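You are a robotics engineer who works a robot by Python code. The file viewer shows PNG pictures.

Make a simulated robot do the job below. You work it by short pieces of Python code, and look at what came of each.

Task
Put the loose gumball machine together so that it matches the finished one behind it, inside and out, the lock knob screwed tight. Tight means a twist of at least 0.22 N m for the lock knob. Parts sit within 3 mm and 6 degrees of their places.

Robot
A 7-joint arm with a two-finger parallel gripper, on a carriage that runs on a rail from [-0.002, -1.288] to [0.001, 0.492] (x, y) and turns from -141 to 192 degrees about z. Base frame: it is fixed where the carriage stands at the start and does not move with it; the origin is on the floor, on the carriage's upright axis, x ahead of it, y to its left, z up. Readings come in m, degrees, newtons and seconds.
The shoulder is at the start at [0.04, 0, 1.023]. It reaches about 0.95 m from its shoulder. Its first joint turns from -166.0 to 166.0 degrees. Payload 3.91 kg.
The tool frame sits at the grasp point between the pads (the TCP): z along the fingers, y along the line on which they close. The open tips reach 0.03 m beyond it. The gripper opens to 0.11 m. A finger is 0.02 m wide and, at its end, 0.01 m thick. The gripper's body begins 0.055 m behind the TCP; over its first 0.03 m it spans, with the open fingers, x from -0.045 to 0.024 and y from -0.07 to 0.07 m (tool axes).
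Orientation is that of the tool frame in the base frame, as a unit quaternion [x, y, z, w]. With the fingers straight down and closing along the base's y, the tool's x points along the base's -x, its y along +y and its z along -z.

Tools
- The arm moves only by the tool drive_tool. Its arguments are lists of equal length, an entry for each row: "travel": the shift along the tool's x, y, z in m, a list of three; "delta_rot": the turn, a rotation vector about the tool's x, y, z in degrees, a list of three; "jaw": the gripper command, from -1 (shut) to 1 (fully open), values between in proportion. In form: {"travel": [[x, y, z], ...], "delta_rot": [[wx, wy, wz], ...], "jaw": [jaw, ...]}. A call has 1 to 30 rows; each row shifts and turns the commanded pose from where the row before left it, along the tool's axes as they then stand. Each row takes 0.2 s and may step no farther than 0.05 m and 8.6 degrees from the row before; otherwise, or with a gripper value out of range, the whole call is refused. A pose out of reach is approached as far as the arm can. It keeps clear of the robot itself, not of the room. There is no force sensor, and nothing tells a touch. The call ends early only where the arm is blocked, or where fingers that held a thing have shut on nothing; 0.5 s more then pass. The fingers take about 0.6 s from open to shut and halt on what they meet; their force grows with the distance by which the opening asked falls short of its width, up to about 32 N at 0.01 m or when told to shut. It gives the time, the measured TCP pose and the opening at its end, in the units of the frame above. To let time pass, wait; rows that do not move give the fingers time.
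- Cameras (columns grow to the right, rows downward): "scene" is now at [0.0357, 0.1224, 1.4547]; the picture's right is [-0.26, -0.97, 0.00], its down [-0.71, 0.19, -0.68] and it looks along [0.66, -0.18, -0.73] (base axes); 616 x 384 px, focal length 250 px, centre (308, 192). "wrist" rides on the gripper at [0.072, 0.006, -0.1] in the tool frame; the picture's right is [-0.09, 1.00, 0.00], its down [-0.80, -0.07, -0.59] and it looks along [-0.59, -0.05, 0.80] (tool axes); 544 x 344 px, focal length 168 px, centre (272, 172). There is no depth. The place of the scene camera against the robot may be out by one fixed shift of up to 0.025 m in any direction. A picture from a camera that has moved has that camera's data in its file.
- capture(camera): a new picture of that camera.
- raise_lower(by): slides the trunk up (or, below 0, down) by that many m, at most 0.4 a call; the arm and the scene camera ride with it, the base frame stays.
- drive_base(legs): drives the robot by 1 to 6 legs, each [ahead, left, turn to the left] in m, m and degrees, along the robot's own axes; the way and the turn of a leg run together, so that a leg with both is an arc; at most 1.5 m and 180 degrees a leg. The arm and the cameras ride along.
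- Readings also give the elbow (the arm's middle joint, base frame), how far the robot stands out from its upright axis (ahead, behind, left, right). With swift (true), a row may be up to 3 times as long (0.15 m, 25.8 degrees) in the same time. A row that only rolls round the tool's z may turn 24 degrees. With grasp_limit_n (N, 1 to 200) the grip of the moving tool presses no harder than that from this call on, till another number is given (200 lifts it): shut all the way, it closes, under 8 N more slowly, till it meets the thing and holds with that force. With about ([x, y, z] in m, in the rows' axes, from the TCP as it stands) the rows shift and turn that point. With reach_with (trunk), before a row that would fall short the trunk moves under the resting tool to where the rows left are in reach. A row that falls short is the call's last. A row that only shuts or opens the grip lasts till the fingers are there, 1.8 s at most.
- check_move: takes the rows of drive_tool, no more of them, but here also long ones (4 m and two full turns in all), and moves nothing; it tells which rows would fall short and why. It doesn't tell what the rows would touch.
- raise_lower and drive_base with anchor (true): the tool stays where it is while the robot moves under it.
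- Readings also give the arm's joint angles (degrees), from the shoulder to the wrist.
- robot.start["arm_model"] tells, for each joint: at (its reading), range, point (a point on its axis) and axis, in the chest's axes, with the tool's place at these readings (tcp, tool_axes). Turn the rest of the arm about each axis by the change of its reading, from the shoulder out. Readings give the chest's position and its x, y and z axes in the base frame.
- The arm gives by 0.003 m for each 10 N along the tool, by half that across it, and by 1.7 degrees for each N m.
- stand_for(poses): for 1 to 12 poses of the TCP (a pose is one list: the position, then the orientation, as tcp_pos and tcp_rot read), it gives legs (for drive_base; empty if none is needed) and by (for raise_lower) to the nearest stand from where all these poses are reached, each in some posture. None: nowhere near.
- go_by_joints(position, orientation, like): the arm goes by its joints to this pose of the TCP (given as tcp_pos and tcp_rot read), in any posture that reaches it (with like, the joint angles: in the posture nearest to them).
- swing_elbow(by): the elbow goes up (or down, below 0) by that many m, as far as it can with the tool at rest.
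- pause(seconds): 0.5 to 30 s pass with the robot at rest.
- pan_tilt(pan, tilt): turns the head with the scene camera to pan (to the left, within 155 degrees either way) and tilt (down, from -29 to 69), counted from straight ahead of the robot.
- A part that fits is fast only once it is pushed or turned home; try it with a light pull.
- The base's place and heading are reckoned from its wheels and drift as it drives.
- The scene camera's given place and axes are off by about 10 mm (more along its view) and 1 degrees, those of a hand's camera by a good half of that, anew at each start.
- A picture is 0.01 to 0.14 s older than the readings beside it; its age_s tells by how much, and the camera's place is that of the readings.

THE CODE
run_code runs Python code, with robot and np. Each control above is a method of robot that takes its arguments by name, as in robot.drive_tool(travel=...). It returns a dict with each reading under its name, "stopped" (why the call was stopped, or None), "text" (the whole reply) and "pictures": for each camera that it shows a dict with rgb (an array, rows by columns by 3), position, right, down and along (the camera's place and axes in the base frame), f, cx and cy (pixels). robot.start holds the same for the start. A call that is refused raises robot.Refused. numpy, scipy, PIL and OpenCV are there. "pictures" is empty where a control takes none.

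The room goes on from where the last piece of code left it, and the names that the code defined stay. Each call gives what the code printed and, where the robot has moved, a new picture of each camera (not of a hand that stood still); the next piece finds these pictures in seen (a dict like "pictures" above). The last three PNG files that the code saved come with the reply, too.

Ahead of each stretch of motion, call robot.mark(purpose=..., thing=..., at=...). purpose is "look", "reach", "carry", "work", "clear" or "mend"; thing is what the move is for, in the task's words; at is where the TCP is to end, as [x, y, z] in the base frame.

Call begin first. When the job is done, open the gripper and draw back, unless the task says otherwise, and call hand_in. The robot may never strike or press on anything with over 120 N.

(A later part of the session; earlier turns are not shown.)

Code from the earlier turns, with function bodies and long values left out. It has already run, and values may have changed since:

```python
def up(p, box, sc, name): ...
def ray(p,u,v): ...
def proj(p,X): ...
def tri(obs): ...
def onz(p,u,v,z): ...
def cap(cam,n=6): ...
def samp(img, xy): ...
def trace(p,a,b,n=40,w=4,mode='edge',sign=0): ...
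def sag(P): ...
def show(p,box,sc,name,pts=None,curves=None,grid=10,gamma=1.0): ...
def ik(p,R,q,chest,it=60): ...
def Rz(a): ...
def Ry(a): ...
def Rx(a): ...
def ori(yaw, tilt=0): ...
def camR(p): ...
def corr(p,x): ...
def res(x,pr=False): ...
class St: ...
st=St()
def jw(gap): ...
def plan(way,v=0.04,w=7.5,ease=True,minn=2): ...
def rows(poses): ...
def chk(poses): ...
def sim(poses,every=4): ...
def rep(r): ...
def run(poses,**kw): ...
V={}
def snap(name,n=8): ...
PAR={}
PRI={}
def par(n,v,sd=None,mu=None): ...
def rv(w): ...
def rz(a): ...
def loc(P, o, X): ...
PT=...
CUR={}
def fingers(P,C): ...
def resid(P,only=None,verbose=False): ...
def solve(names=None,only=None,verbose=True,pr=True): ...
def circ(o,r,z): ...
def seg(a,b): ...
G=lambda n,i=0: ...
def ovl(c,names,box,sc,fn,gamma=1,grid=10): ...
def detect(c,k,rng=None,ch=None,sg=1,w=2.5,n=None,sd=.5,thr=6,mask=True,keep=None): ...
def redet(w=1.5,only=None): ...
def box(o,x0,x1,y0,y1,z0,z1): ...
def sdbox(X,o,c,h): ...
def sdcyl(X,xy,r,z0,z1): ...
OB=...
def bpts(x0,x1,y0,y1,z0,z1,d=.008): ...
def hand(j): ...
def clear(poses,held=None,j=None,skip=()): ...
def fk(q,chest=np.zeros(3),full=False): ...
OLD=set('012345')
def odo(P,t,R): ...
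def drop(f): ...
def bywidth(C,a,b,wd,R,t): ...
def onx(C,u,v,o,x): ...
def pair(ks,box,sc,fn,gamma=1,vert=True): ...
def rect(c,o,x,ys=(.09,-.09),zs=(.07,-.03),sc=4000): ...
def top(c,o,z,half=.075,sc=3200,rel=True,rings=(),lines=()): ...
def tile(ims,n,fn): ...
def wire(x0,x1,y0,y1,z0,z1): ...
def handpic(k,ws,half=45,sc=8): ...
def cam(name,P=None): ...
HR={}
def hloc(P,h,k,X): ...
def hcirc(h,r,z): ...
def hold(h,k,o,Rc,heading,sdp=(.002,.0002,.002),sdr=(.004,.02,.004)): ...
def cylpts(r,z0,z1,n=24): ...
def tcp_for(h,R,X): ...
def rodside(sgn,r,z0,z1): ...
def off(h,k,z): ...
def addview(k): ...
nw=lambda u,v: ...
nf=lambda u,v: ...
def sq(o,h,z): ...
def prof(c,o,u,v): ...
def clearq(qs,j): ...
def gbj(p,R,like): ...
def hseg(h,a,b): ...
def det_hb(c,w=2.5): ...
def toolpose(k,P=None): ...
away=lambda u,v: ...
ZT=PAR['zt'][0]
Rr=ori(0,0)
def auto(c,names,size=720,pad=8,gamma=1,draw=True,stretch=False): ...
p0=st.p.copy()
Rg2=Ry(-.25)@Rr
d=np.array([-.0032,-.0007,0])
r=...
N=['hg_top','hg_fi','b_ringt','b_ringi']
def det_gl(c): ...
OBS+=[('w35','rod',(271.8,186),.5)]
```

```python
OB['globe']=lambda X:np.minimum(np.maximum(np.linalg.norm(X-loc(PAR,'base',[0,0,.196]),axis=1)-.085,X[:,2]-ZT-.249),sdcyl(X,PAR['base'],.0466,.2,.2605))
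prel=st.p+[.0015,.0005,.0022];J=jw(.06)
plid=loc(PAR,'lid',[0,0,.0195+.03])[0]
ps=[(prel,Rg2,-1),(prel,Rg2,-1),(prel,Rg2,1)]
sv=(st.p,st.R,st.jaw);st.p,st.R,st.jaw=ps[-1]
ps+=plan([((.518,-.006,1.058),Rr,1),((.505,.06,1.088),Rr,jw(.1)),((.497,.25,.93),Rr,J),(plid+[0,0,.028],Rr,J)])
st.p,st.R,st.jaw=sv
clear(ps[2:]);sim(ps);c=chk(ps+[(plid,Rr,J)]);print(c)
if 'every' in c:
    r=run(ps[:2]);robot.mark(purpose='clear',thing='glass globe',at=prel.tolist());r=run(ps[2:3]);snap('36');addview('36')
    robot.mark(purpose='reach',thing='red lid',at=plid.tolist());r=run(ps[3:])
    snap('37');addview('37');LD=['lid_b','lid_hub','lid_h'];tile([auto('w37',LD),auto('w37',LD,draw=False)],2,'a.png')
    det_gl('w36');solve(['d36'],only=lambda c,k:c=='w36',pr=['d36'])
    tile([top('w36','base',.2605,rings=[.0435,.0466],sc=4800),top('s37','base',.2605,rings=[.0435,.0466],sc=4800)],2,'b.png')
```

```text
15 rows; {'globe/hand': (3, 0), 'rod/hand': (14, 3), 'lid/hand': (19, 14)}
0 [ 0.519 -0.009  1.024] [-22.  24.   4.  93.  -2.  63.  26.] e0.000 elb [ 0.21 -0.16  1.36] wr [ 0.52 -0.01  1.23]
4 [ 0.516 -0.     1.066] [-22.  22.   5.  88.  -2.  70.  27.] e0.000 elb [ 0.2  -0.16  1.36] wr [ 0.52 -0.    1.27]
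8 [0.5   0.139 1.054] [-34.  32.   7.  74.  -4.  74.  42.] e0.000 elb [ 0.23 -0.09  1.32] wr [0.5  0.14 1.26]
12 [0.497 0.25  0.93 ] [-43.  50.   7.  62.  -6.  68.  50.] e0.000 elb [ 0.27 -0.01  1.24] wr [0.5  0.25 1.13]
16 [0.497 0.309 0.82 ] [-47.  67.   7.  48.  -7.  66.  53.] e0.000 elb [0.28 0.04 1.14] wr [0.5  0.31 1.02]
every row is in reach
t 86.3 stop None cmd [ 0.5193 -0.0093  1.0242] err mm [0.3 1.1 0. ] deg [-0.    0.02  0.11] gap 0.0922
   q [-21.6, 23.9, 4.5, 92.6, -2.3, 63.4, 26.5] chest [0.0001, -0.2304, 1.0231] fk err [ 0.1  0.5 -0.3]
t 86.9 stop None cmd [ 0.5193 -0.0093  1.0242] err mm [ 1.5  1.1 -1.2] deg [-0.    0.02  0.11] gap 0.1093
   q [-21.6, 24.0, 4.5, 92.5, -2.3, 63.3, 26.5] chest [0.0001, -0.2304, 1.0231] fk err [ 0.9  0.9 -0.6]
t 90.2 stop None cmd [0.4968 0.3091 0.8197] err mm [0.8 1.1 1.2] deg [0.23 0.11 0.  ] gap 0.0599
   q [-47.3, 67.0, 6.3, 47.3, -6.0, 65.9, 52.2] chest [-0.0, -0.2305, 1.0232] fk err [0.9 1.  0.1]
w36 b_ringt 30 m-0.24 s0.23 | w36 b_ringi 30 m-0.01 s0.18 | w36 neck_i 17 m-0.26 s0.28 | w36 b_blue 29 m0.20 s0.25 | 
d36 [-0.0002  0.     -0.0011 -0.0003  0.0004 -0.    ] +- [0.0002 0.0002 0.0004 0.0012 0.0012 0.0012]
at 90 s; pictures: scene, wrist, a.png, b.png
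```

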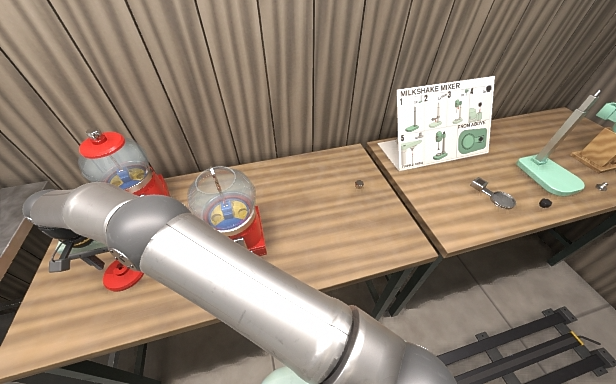

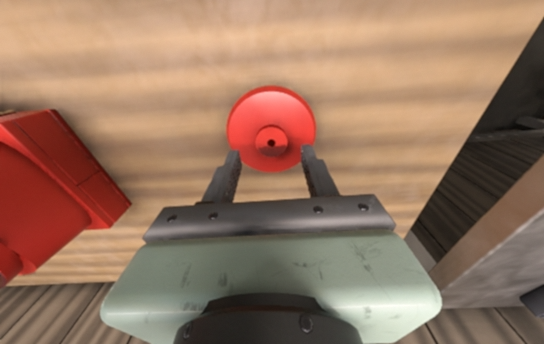

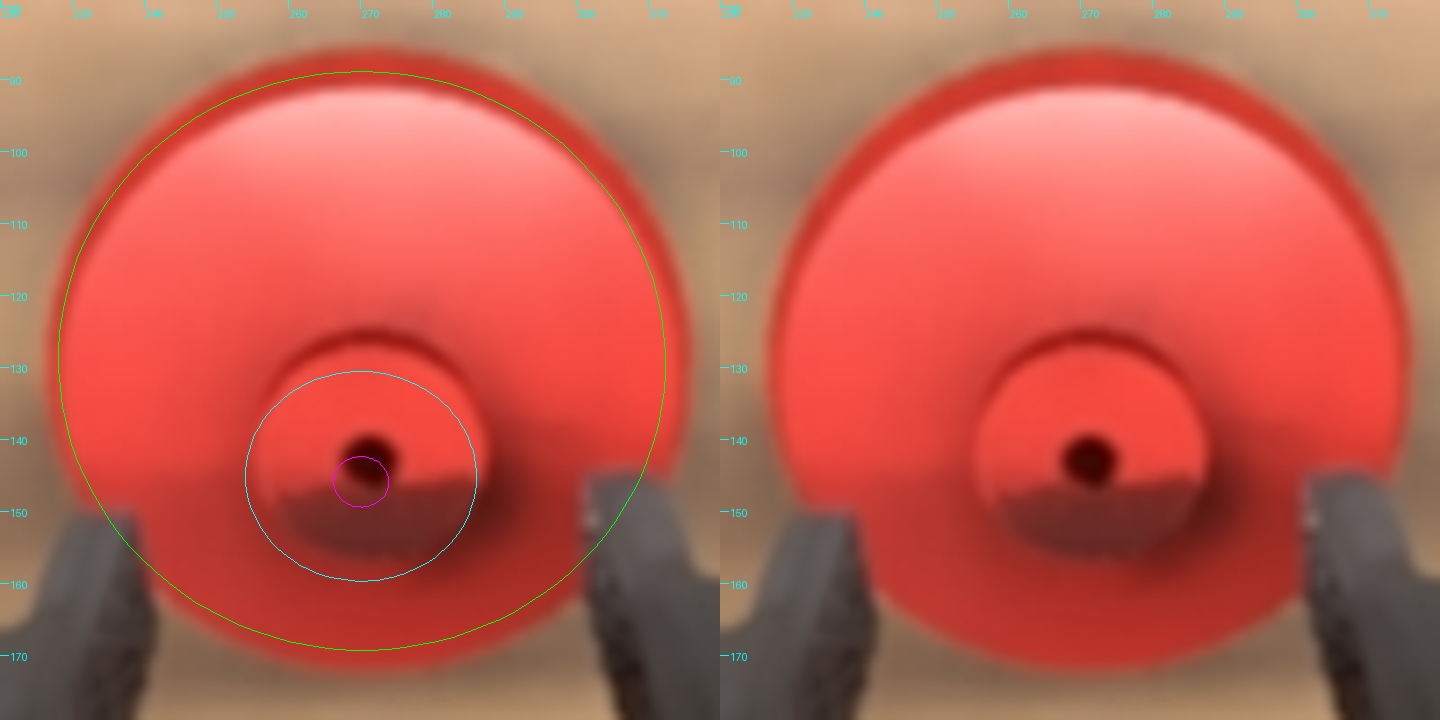

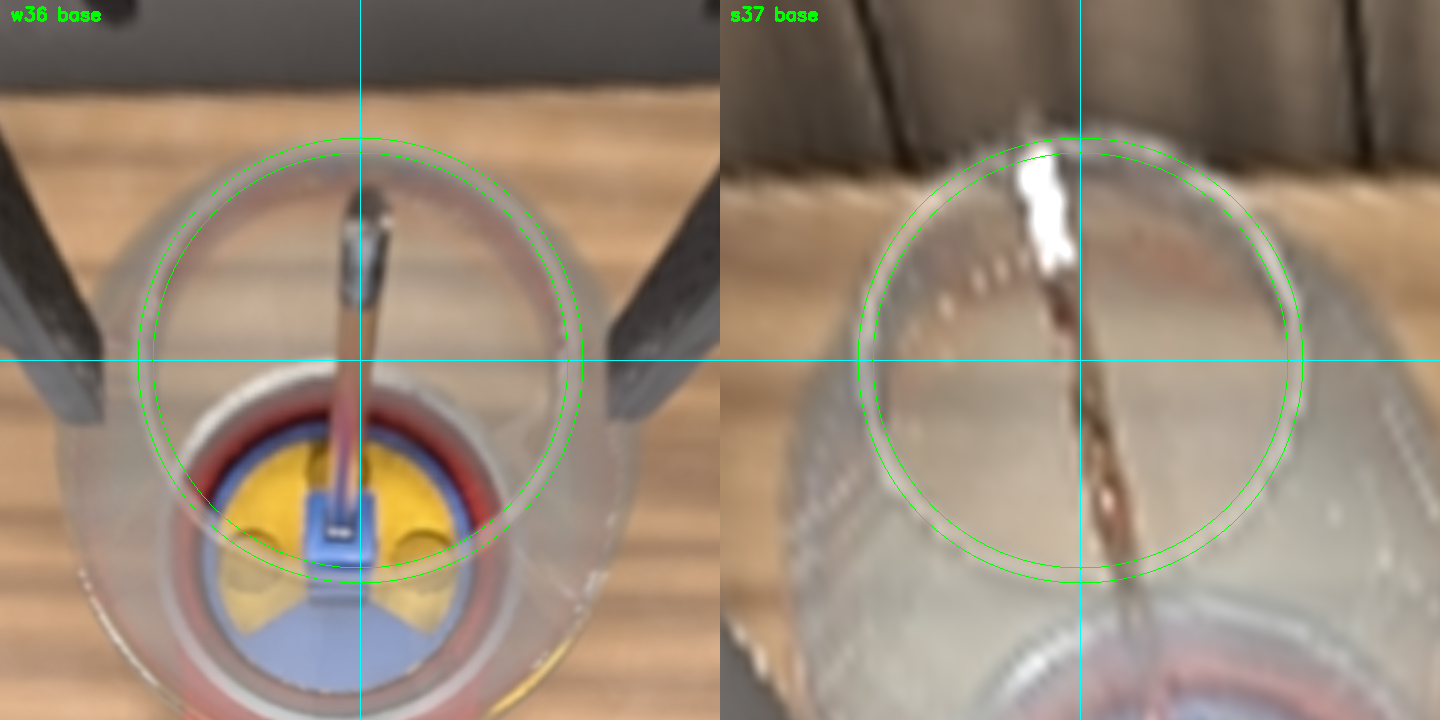

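```python
def jac(k):
    v=V[k]
    if 'J' not in v:
        p,R,Pj,A=fk(v['r']['joint angles'],np.array(v['r']['chest position']),True);v['J']=np.vstack([np.cross(A,p-Pj).T,A.T])
    return v['J']
par('dq',np.zeros(7),[.0015]*7)
def toolpose(k,P=None):
    P=P or PAR;d=P['d'+k]+jac(k)@P['dq'];R=rv(d[3:])@V[k]['Rt'];t=V[k]['pt']+d[:3]+R@P['toff']
    return odo(P,t,R) if k in OLD else (t,R)
def dark(c,uv,r=5):
    im=V[c[1:]][c[0]]['rgb'][...,0].astype(float)
    for it in range(3):
        u,v=int(uv[0]),int(uv[1]);w=im[v-r:v+r+1,u-r:u+r+1];w=np.clip(w.min()+.6*(np.median(w)-w.min())-w,0,None);yy,xx=np.mgrid[-r:r+1,-r:r+1]
        uv=(u+.5+(w*xx).sum()/w.sum(),v+.5+(w*yy).sum()/w.sum())
    return uv
for c in('w28','w34','w35','w36','s13','s31'):
    m=proj(cam(c),PT['lid'](PAR))[0];uv=dark(c,m,3);print(c,np.round(uv-m,1));OBS.append((c,'lid',uv,.4))
OBS.append(('w37','lid',(271.3,143),.3))
solve(verbose=False,pr=False)
detect('w37','lid_h',None,'R',-1,w=2);detect('w37','lid_hub',(125,235),'R',1,w=2)
solve(verbose=False,pr=['XW','XS','toff','dq','zt','base','lid','lids','lidh','rod','od','fing','d3','d4','d37','d35','d29','d22'])
resid(PAR,lambda c,k:k in('lid','rod'),True)
print(np.round(np.array([PAR['d'+k] for k in V if np.abs(PAR['d'+k]).max()>1e-5]).std(0)*1000,2))
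```

```text
w28 [-0.4 -2.5]
w34 [-0.5 -1.3]
w35 [-0.5 -1.3]
w36 [-0.8 -1.8]
s13 [0.8 0.9]
s31 [0.7 1. ]
XW [ 0.0021  0.0009 -0.0229  0.0166 -0.0013  0.001   0.0003] +- [0.0002 0.0005 0.0007 0.0007 0.0012 0.0013 0.001 ]
XS [-0.0049  0.0168  0.0396 -0.0002  0.0017  0.0103 -0.0011] +- [0.0011 0.0011 0.0014 0.0013 0.0018 0.0015 0.0017]
d3 [-0.0001  0.0001  0.0009 -0.0002  0.0006  0.0013] +- [0.0004 0.0004 0.0003 0.0009 0.0009 0.0008]
zt [0.7412] +- [0.0008]
base [ 0.5195 -0.0086 -0.003 ] +- [0.0005 0.0009 0.0023]
lid [0.4936 0.3101 0.0006] +- [0.001  0.0009 0.05  ]
lids [0.052  0.008  0.0282 0.0179] +- [0.05   0.05   0.0004 0.0001]
rod [0.2977] +- [0.0005]
fing [-0.0014 -0.0599  0.0007] +- [0.0009 0.0331 0.0003]
lidh [0.0043] +- [0.0001]
d4 [-0.0005  0.0006  0.0008  0.0018  0.003   0.0003] +- [0.0004 0.0004 0.0003 0.001  0.0009 0.0009]
od [ 0.0003 -0.     -0.0012] +- [0.0005 0.0005 0.0008]
d22 [ 0.0005 -0.001   0.0003 -0.0003 -0.0001 -0.0001] +- [0.0005 0.0003 0.0004 0.001  0.001  0.0009]
toff [-0.0006 -0.0003 -0.0002] +- [0.0005 0.0003 0.0008]
d29 [ 0.0011  0.001  -0.0018 -0.0009 -0.0015  0.0005] +- [0.0003 0.0003 0.0003 0.0012 0.0012 0.0011]
d35 [ 0.0008  0.0004  0.0004  0.0002 -0.0007 -0.0003] +- [0.0003 0.0003 0.0004 0.001  0.0011 0.0011]
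d37 [ 0.0001 -0.0007  0.0005 -0.0001 -0.      0.    ] +- [0.0006 0.0005 0.0007 0.0012 0.0012 0.0012]
dq [-0.0001  0.001   0.0016  0.0004 -0.0003  0.0009 -0.0002] +- [0.0015 0.0008 0.0008 0.0007 0.0005 0.0006 0.0014]
w28 rod [0.5 2.1]
w34 rod [-1.2  0.1]
w35 rod [-1.5 -1.3]
w28 lid [0.  1.4]
[0.58 0.65 0.54 0.77 0.73 0.47]
at 90 s; pictures: none, as the robot has not moved
```

```python
ZT=PAR['zt'][0]
t,R=toolpose('37');d=loc(PAR,'lid',[0,0,.0195+.03])[0]-t;print(d)
plid=st.p+d
ps=plan([(plid,Rr,jw(.052))],v=.015)+[(plid,Rr,-1)]
r=run(ps,grasp_limit_n=28)
snap('38');addview('38')
hold('hl','38','lid',Rr,0,sdp=(.0015,.0002,.0008),sdr=(.004,.006,.0001))
par('lide',[.052,.009]);PAR['lids'][0]=.053
CUR.update(hl_h=hcirc('hl',G('lidh'),G('lids',2)),hl_hub=hcirc('hl',G('lids',3),G('lids',2)),hl_e=hcirc('hl',G('lide',0),G('lide',1)),lid_e=circ('lid',G('lide',0),G('lide',1)),hl_b=hcirc('hl',G('lids',0),lambda P:0))
HL=['hl_h','hl_hub','hl_e','hl_b']
tile([auto('w38',HL),auto('w38',HL,draw=False)],2,'a.png')
```

```text
[-0.0036  0.0012 -0.0289]
t 92.4 stop None cmd [0.4932 0.3103 0.7907] err mm [ 0.6  1.  -0.2] deg [0.23 0.11 0.  ] gap 0.0347
   q [-47.6, 69.2, 6.1, 47.5, -6.1, 63.4, 52.5] chest [0.0002, -0.2304, 1.0231] fk err [2.3 1.2 0.5]
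held at [-0.001  -0.0012 -0.0493]
at 92 s; pictures: scene, wrist, a.png
```

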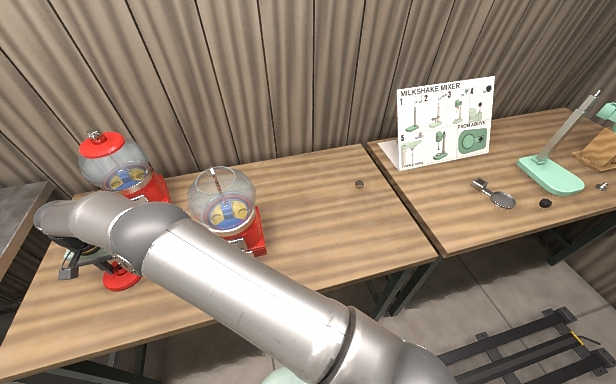

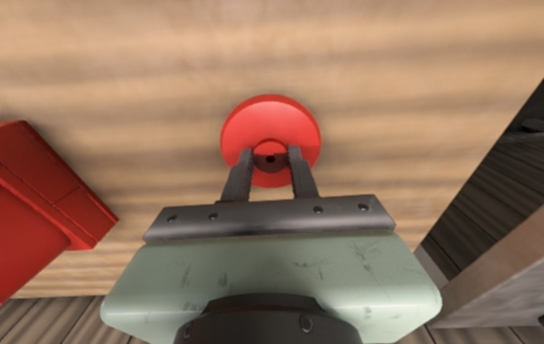

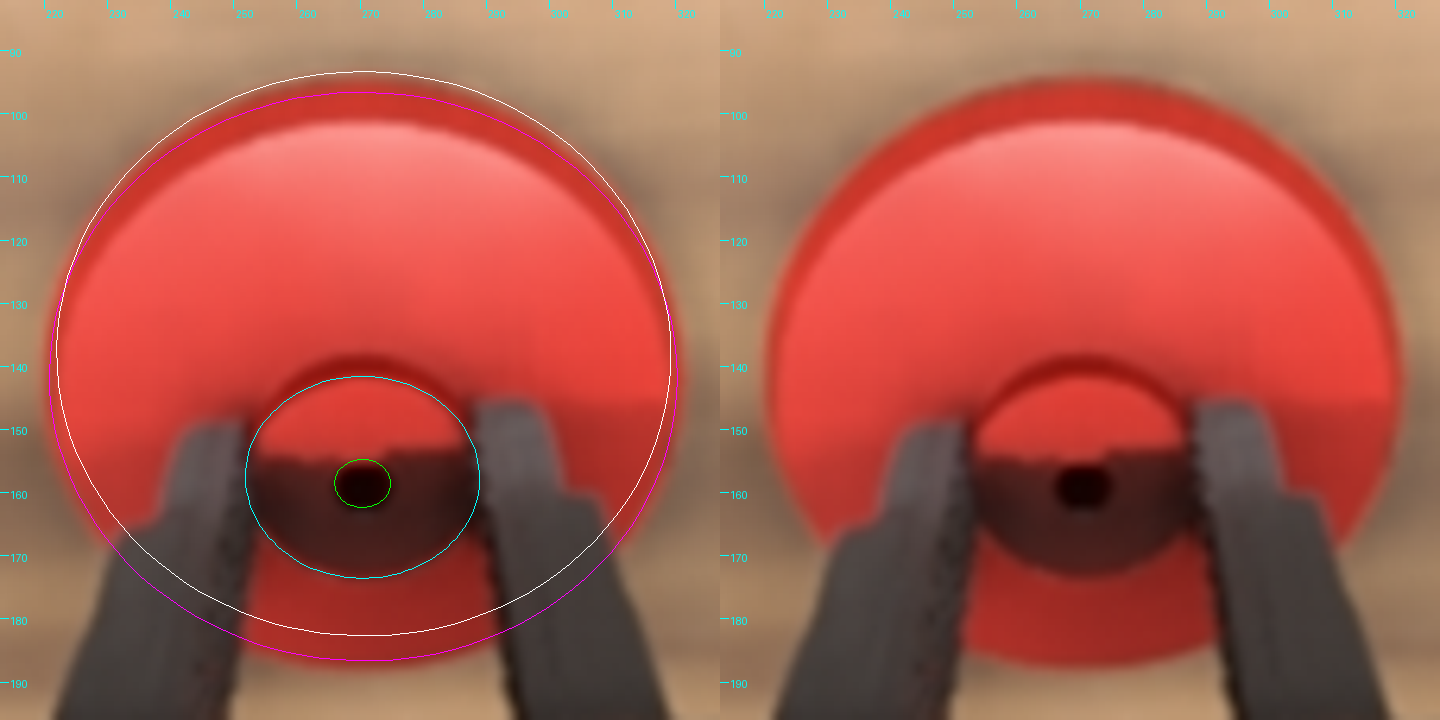

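```python
BX,BY=PAR['base'][:2]
pseat=tcp_for('hl',Rr,[BX,BY,ZT+.2535]);pside=tcp_for('hl',Rr,[BX,BY+.066,ZT+.306])
robot.mark(purpose='carry',thing='red lid',at=pseat.tolist())
ps=plan([(plid+[0,-.008,.05],Rr,-1),((.512,.14,1.06),Rr,-1),(pside,Rr,-1)])
clear(ps,(cylpts(.054,0,.012,40)+PAR['hl'][:3])@HR['hl'].T,jw(.035),skip=['lid'])
r=run(ps)
snap('39');addview('39')
CUR['rod_top']=circ('base',G('rodr'),G('rod'));CUR['b_gl']=circ('base',G('gls',0),lambda P:.2605)
ovl('w39',['hl_h','hl_hub','rod_top','b_gl','b_ringt','b_ringi','rodL','rodR','bFt'],(150,20,330,200),7,'a.png')
```

```text
12 rows; {'table/hand': (36, 0), 'table/held': (16, 0), 'globe/held': (31, 9), 'rod/held': (11, 11)}
t 95.3 stop None cmd [0.5205 0.0574 1.0965] err mm [ 1.7  0.7 -2.2] deg [0.23 0.11 0.  ] gap 0.0347
   q [-27.3, 26.5, 5.4, 77.0, -2.2, 76.7, 32.6] chest [0.0003, -0.2302, 1.0231] fk err [ 1.4  1.1 -1.7]
at 95 s; pictures: scene, wrist, a.png
```

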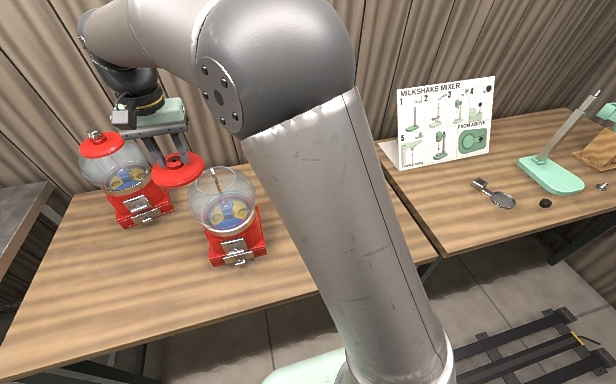

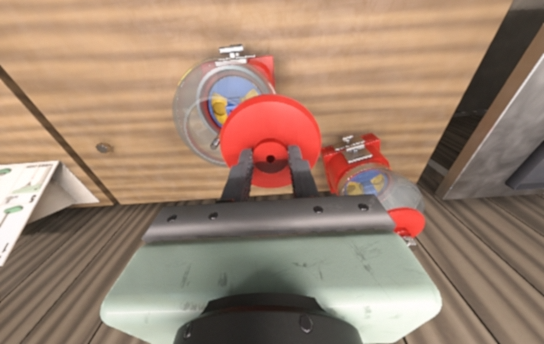

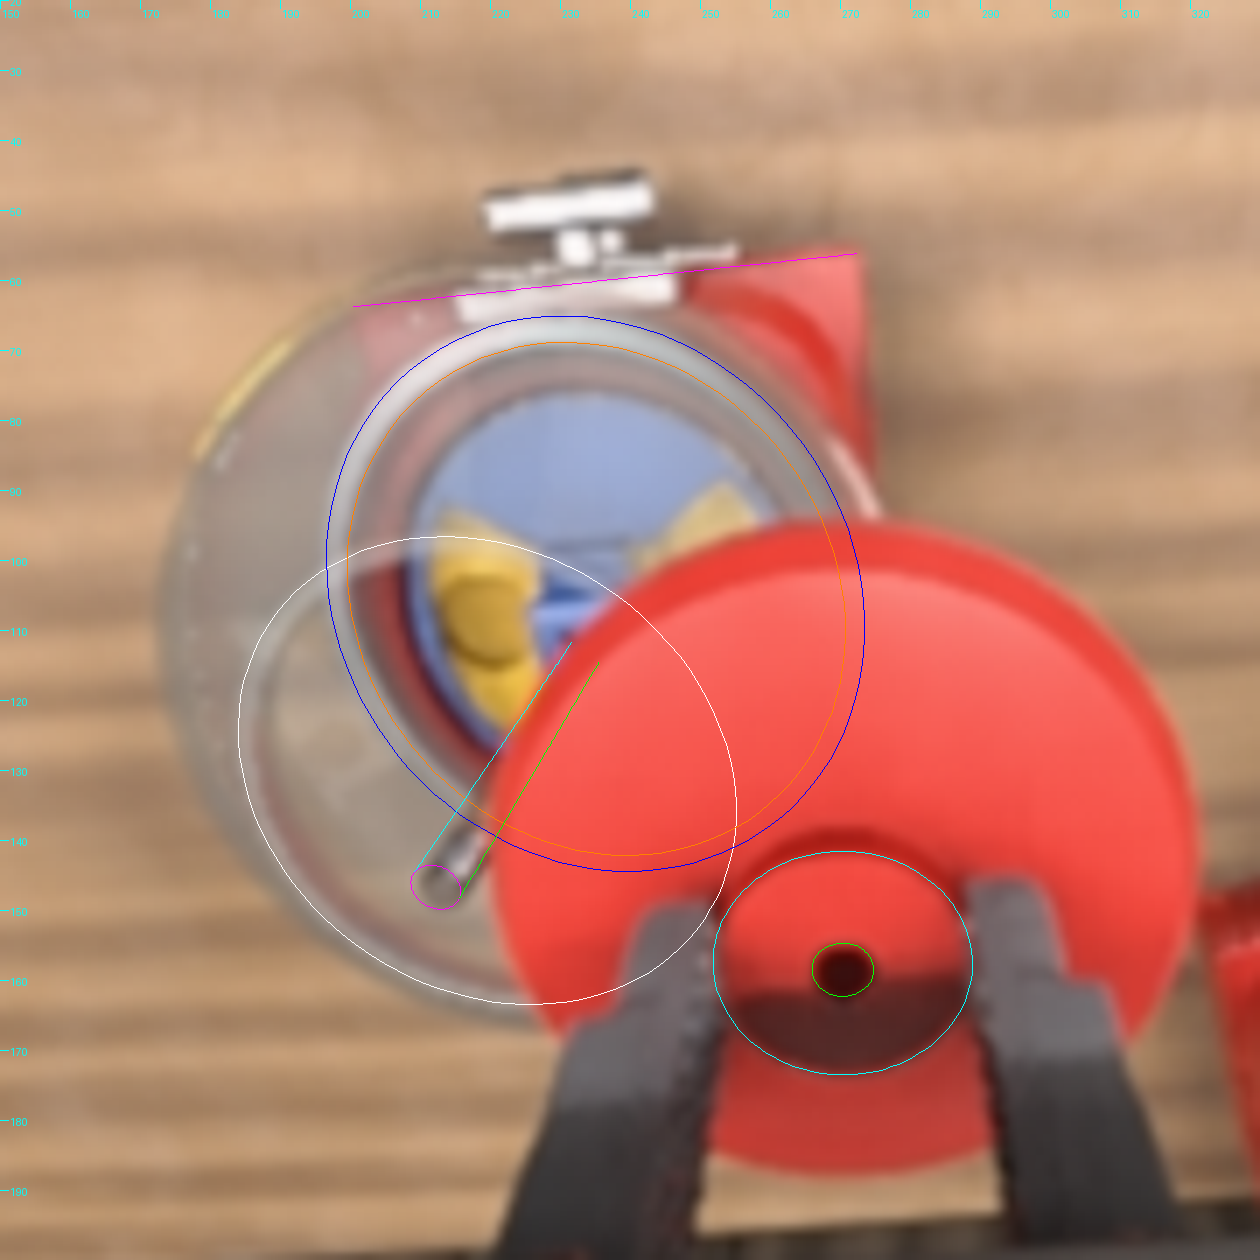

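```python
PAR['rodr'][:]=.0036;PRI['rodr'][0][:]=.0036
detect('w39','hl_h',(100,260),'R',-1,w=2,mask=False);detect('w38','hl_h',(-70,70),'R',-1,w=2,mask=False,thr=3);detect('w39','hl_hub',(130,230),'R',1,w=2,mask=False)
CUR['hl_hub2']=CUR['hl_hub'];detect('w39','hl_hub2',(-45,45),'R',-1,w=2,mask=False)
solve(['hl'],only=lambda c,k:k[:2]=='hl',pr=['hl'])
tile([auto('w39',['rod_top'],pad=12,stretch=True),auto('w39',['rod_top'],pad=12,stretch=True,draw=False),auto('w34',['rod_top'],pad=12,stretch=True),auto('w36',['rod_top'],pad=12,stretch=True)],2,'a.png')
off('hl','39',.01);print(proj(cam('w39'),PT['rod'](PAR)))
```

```text
w39 hl_h 3 m0.49 s0.15 | w38 hl_h 3 m-0.08 s0.05 | w39 hl_hub 11 m0.05 s0.11 | w39 hl_hub2 8 m0.19 s0.08 | 
hl [-0.0005  0.     -0.0499 -0.0002  0.0027 -0.    ] +- [0.0004 0.0001 0.0006 0.0037 0.0057 0.0001]
part-rod mm [  2.   67.3 313.1] axis deg [ 0.44 -0.15] tool-cmd [ 1.7  1.1 -2.3]
[[212.2721 146.7911]]
at 95 s; pictures: a.png
```

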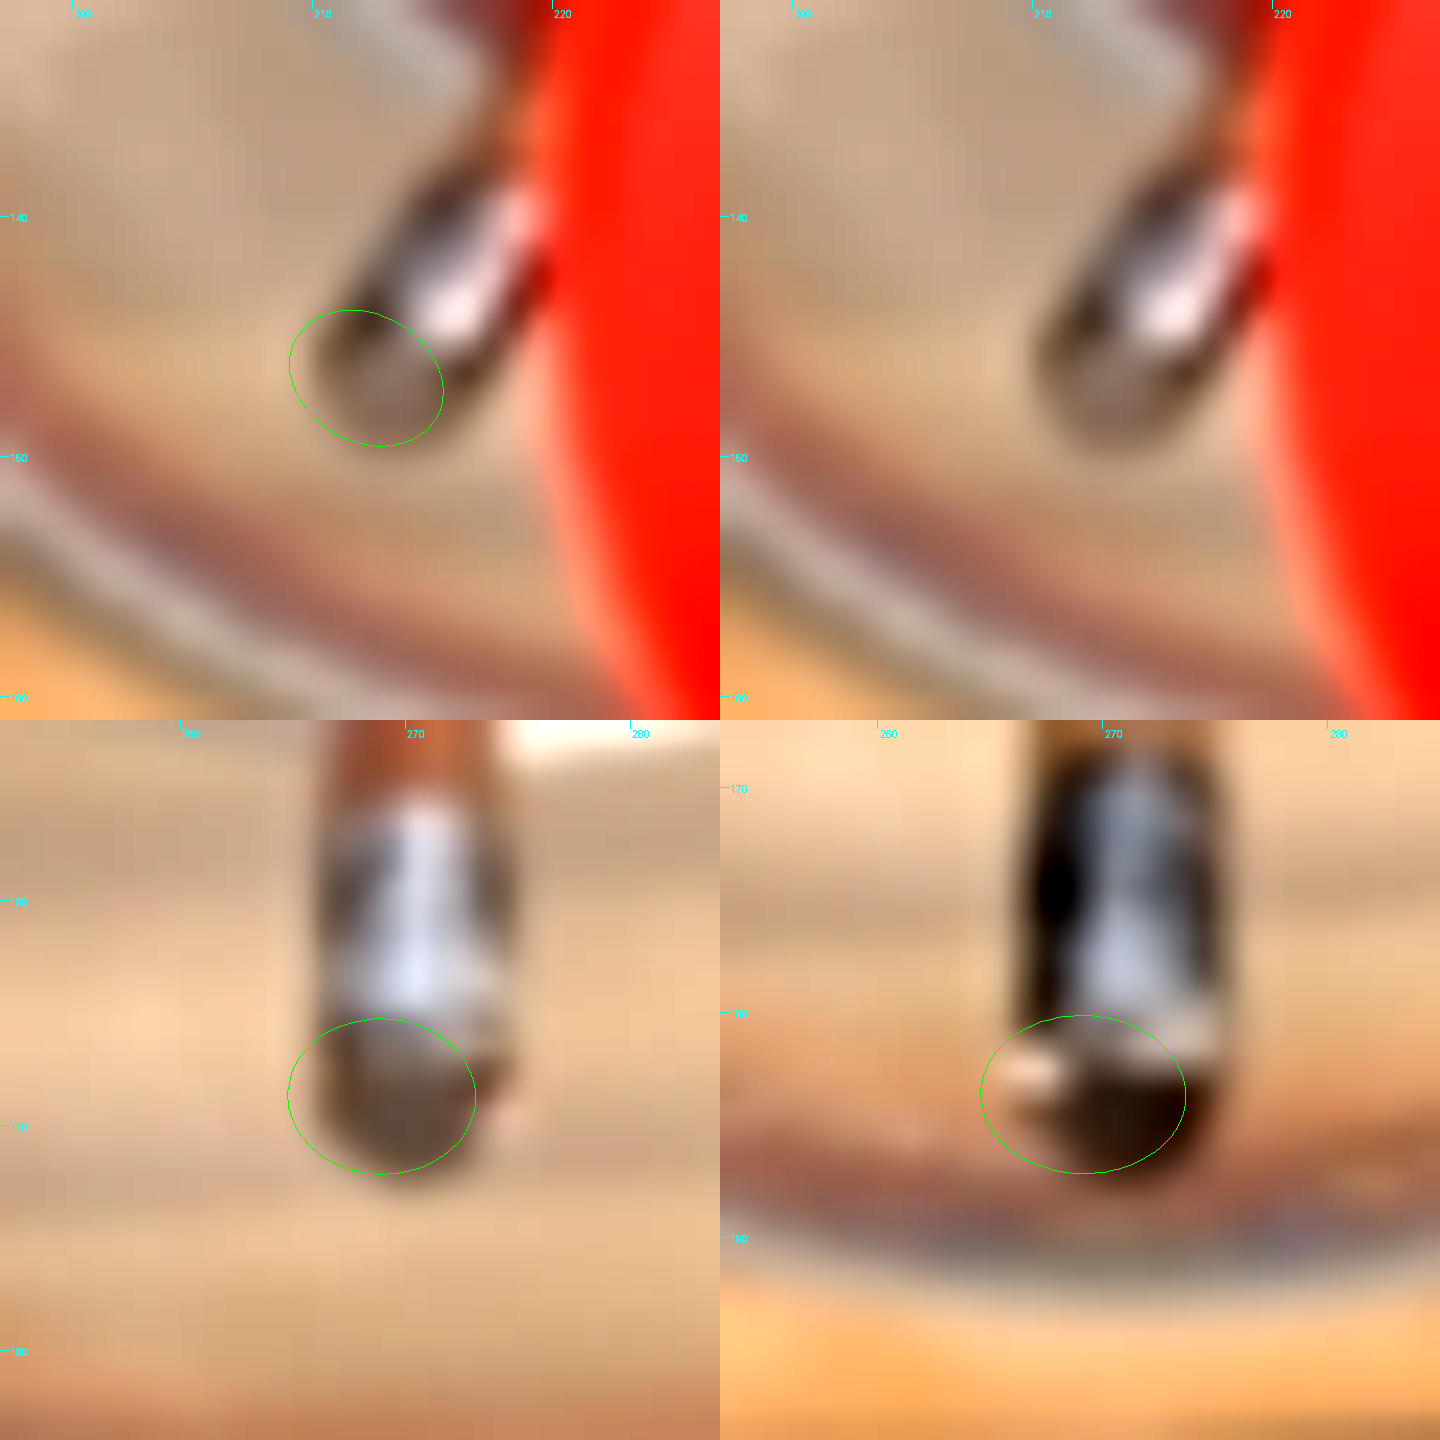

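```python
par('tip',[0,0],[.003,.003])
PT['tip']=lambda P:loc(P,'base',[P['tip'][0],P['tip'][1],P['rod'][0]])
OBS[:]=[o for o in OBS if not(o[1]=='rod' and o[0] in('w34','w35','w28'))]
OBS+=[('w34','tip',(270.3,169.1),.3),('w35','tip',(271.6,185.7),.4),('w36','tip',(270.7,184.3),.3),('w39','tip',(213.3,147.2),.3)]
nl=lambda u,v:np.hypot((u-270.5)/54,(v-141)/51)>1
def det_top(c):
    detect(c,'b_ringt',(200,262),'B',1,w=1.8,thr=3,keep=nl);detect(c,'b_ringi',(110,262),'B',-1,w=1.8,thr=3,keep=nl);detect(c,'b_blue',(120,250),'B',1,w=1.8,thr=3,keep=nl)
    detect(c,'bFt',[(.03,.15),(.85,.97)],'red',0,w=2);detect(c,'bFLtbBLt',(.03,.2),'red',0,w=2)
det_top('w39');det_gl('w36')
solve(['tip','d34','d35','d36','d39'],only=lambda c,k:c in('w34','w35','w36','w39') and k[0]!='h',pr=['tip','d39'])
def offt(h,k,z):
    X=hloc(PAR,h,k,[0,0,z])[0];t,R=toolpose(k);ax=hloc(PAR,h,k,[0,0,z+1])[0]-X;e=X-PT['tip'](PAR)[0]
    print('part-tip mm',np.round(e*1000,1),'axis deg',np.round(np.degrees(ax[:2]),2),'tool-cmd',np.round((t-V[k]['p'])*1000,1));return e
e=offt('hl','39',0)
Rl=Ry(-.2)@Rx(-.1)@Rr
pa=st.p-[e[0]-.0003,e[1],0]
r=run(plan([(pa+[0,.02,.003],Rl,-1),(pa+[0,0,-.002],Rl,-1)],v=.02))
snap('40');addview('40');det_top('w40');solve(['d40'],only=lambda c,k:c=='w40',pr=['d40']);offt('hl','40',0)
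ovl('w40',['hl_h','hl_hub','rod_top','b_gl','b_ringt','b_ringi','b_blue','bFt','bFLtbBLt'],(190,20,350,200),7,'a.png')
```

```text
w34 b_ringt 30 m-0.12 s0.26 | w34 b_ringi 30 m0.02 s0.15 | w34 neck_i 15 m-0.01 s0.24 | w35 b_ringt 30 m-0.06 s0.25 | w35 b_ringi 30 m-0.00 s0.22 | w35 neck_i 17 m0.01 s0.24 | w35 b_blue 30 m0.01 s0.22 | w34 b_blue 30 m0.06 s0.26 | w36 b_ringt 30 m-0.10 s0.23 | w36 b_ringi 30 m-0.00 s0.20 | w36 neck_i 17 m-0.19 s0.28 | w36 b_blue 29 m-0.01 s0.19 | w39 b_ringt 14 m-0.30 s0.08 | w39 b_ringi 28 m0.10 s0.19 | w39 b_blue 23 m0.28 s0.25 | w39 bFt 7 m-1.38 s0.39 | w39 bFLtbBLt 4 m1.06 s0.25 | 
tip [0.0006 0.0012] +- [0.0003 0.0002]
d39 [-0.0001  0.0002 -0.0004  0.0001 -0.0004  0.0003] +- [0.0003 0.0003 0.0006 0.001  0.0011 0.0012]
part-tip mm [ 1.3 66.3  4.9] axis deg [ 0.42 -0.15] tool-cmd [ 1.6  1.4 -2.7]
t 96.8 stop None cmd [ 0.5195 -0.0089  1.0945] err mm [ 0.2  0.4 -1.6] deg [-0.01 -0.03 -0.11] gap 0.0347
   q [-22.0, 21.1, 4.1, 85.4, -1.6, 73.2, 26.2] chest [0.0002, -0.2303, 1.0231] fk err [ 0.4  1.6 -1.1]
w40 b_ringt 15 m-0.19 s0.12 | w40 b_ringi 30 m0.03 s0.17 | w40 b_blue 23 m0.06 s0.18 | w40 bFt 1 m-1.33 s0.00 | w40 bFLtbBLt 4 m1.24 s0.19 | 
d40 [ 0.0007  0.0001 -0.0002 -0.0004 -0.0004  0.0003] +- [0.0003 0.0003 0.0007 0.0011 0.0011 0.0012]
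part-tip mm [-0.3  0.4  3.6] axis deg [ 0.03 -0.  ] tool-cmd [ 0.6  1.9 -2.1]
at 97 s; pictures: scene, wrist, a.png
```

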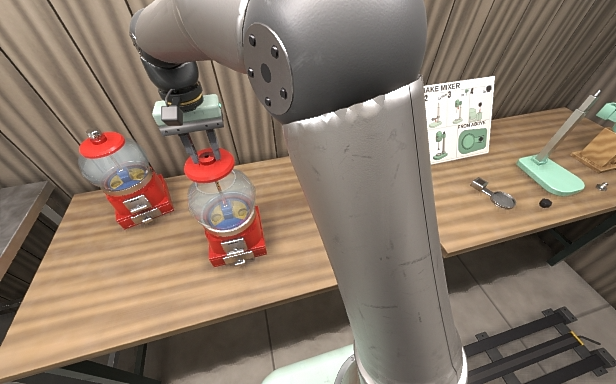

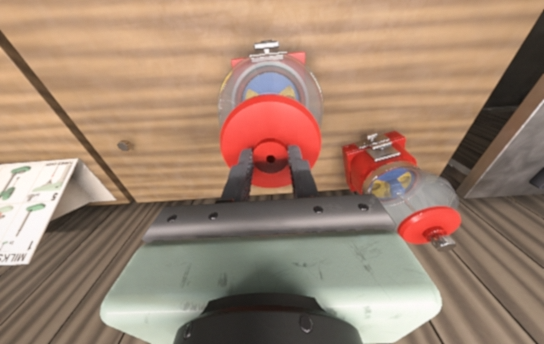

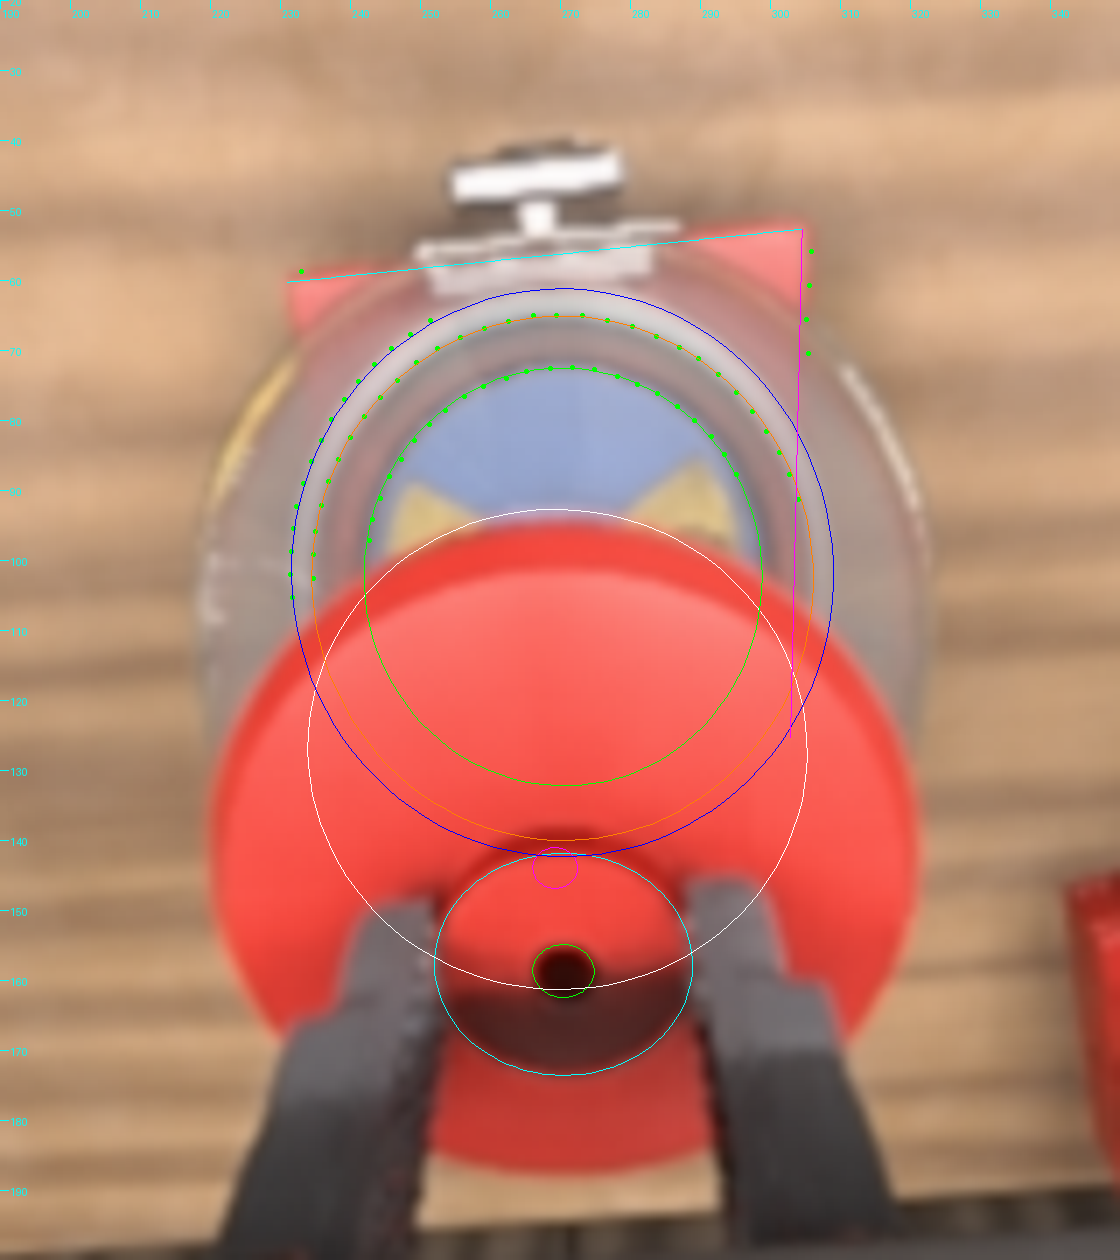

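```python
p0=st.p+[.0001,-.0003,0]
ez=lambda r:(r['tcp_pos'][2]+fk(r['joint angles'],np.array(r['chest position']))[0][2])/2-st.p[2]
r=run([(p0+[0,0,-z],Rl,-1) for z in(.004,.008,.0115,.0145,.017)])
if ez(r)<.0008:
    r=run([(p0+[0,0,-z],Rl,-1) for z in(.020,.023)])
    if ez(r)<.0008: r=run([(p0+[0,0,-z],Rl,-1) for z in(.028,.033,.037)])
snap('41');addview('41');det_top('w41');solve(['d41'],only=lambda c,k:c=='w41',pr=['d41']);offt('hl','41',0)
ovl('w41',['hl_hub','b_gl'],(210,85,330,195),9,'a.png')
```

```text
t 98.1 stop None cmd [ 0.5196 -0.0092  1.0775] err mm [-0.9  0.6 -0.1] deg [-0.01 -0.03 -0.11] gap 0.0347
   q [-21.9, 21.6, 4.1, 87.3, -1.7, 70.9, 26.1] chest [0.0001, -0.2304, 1.0231] fk err [ 0.2  0.8 -0.5]
t 98.8 stop None cmd [ 0.5196 -0.0092  1.0715] err mm [ 0.5  0.  -1. ] deg [-0.01 -0.03 -0.11] gap 0.0347
   q [-21.9, 21.8, 4.1, 87.9, -1.7, 70.0, 26.1] chest [0.0003, -0.2303, 1.0231] fk err [ 0.7  1.2 -0. ]
t 99.9 stop None cmd [ 0.5196 -0.0092  1.0575] err mm [ 1.3  1.3 -0.3] deg [-0.01 -0.03 -0.11] gap 0.0347
   q [-21.9, 22.4, 4.0, 89.3, -1.8, 68.1, 26.2] chest [0.0002, -0.2304, 1.0231] fk err [ 0.9  0.3 -0.1]
w41 b_ringt 16 m-0.22 s0.11 | w41 b_ringi 30 m0.05 s0.14 | w41 b_blue 24 m0.02 s0.22 | w41 bFLtbBLt 5 m1.35 s0.10 | 
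d41 [ 0.0009  0.0008 -0.0005 -0.0002 -0.0004  0.0003] +- [0.0002 0.0003 0.0007 0.0011 0.0012 0.0012]
part-tip mm [  0.1  -0.6 -32.1] axis deg [-0.    0.02] tool-cmd [ 0.9  1.2 -0.8]
at 100 s; pictures: scene, wrist, a.png
```

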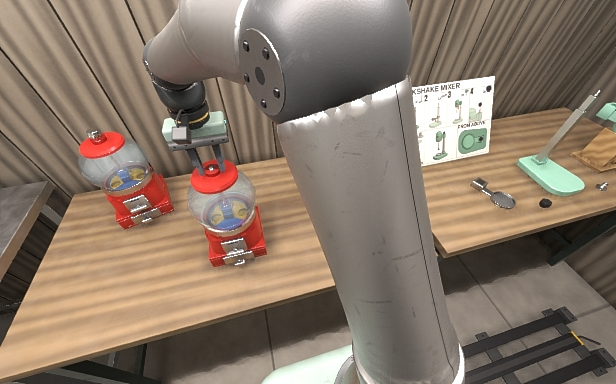

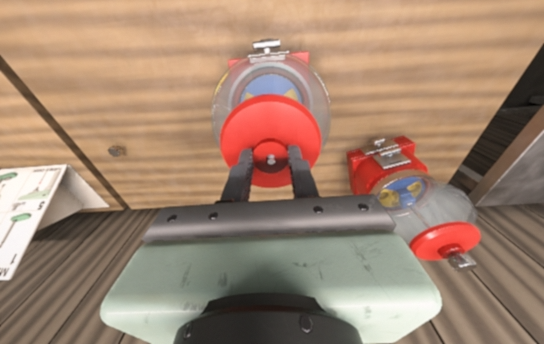

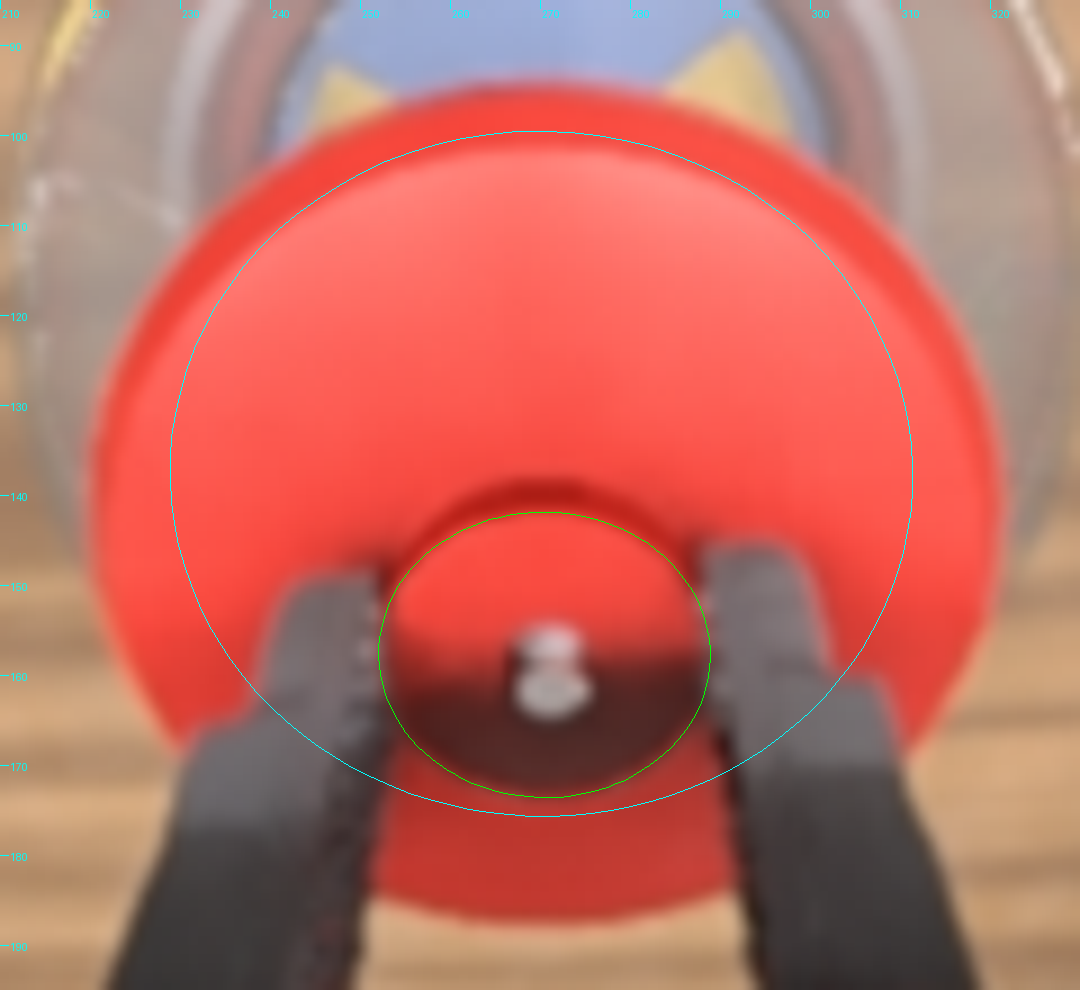

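```python
p0=st.p.copy()
r=run([(p0+[0,0,-z],Rl,-1) for z in(.004,.007,.010,.0125,.0145)])
snap('42');addview('42');det_top('w42');solve(['d42'],only=lambda c,k:c=='w42',pr=['d42']);offt('hl','42',0);off('hl','42',.0282)
ovl('w42',['hl_hub','b_gl'],(210,85,330,195),7,'a.png')
PAR['rr'][4:]=[.2535,.2817,.305];CUR['r_lid']=circ('ref',G('lids',0),G('rr',4));CUR['r_knob']=circ('ref',lambda P:.015,G('rr',6))
tile([auto(c,['r_lid','r_lidhub','r_knob']) for c in('w24','w15','w35','w42')],2,'b.png')
```

```text
t 101.1 stop None cmd [ 0.5196 -0.0092  1.043 ] err mm [-0.5  0.2  0.7] deg [ 0.33 -0.14  0.  ] gap 0.0348
   q [-21.8, 22.9, 4.1, 90.7, -1.7, 66.1, 26.2] chest [-0.0, -0.2305, 1.0232] fk err [0.4 0.6 1.4]
w42 b_ringt 17 m-0.08 s0.10 | w42 b_ringi 30 m0.09 s0.18 | w42 b_blue 25 m0.05 s0.19 | w42 bFt 7 m-1.74 s0.18 | w42 bFLtbBLt 5 m1.33 s0.13 | 
d42 [-0.0002  0.0004 -0.0002 -0.0005 -0.0006  0.0004] +- [0.0002 0.0002 0.0007 0.0012 0.0011 0.0012]
part-tip mm [ -0.5  -0.3 -45.9] axis deg [-0.09 -0.12] tool-cmd [ 0.3  1.4 -0.1]
part-rod mm [  0.1   0.8 280. ] axis deg [-0.09 -0.12] tool-cmd [ 0.3  1.4 -0.1]
at 101 s; pictures: scene, wrist, a.png, b.png
```

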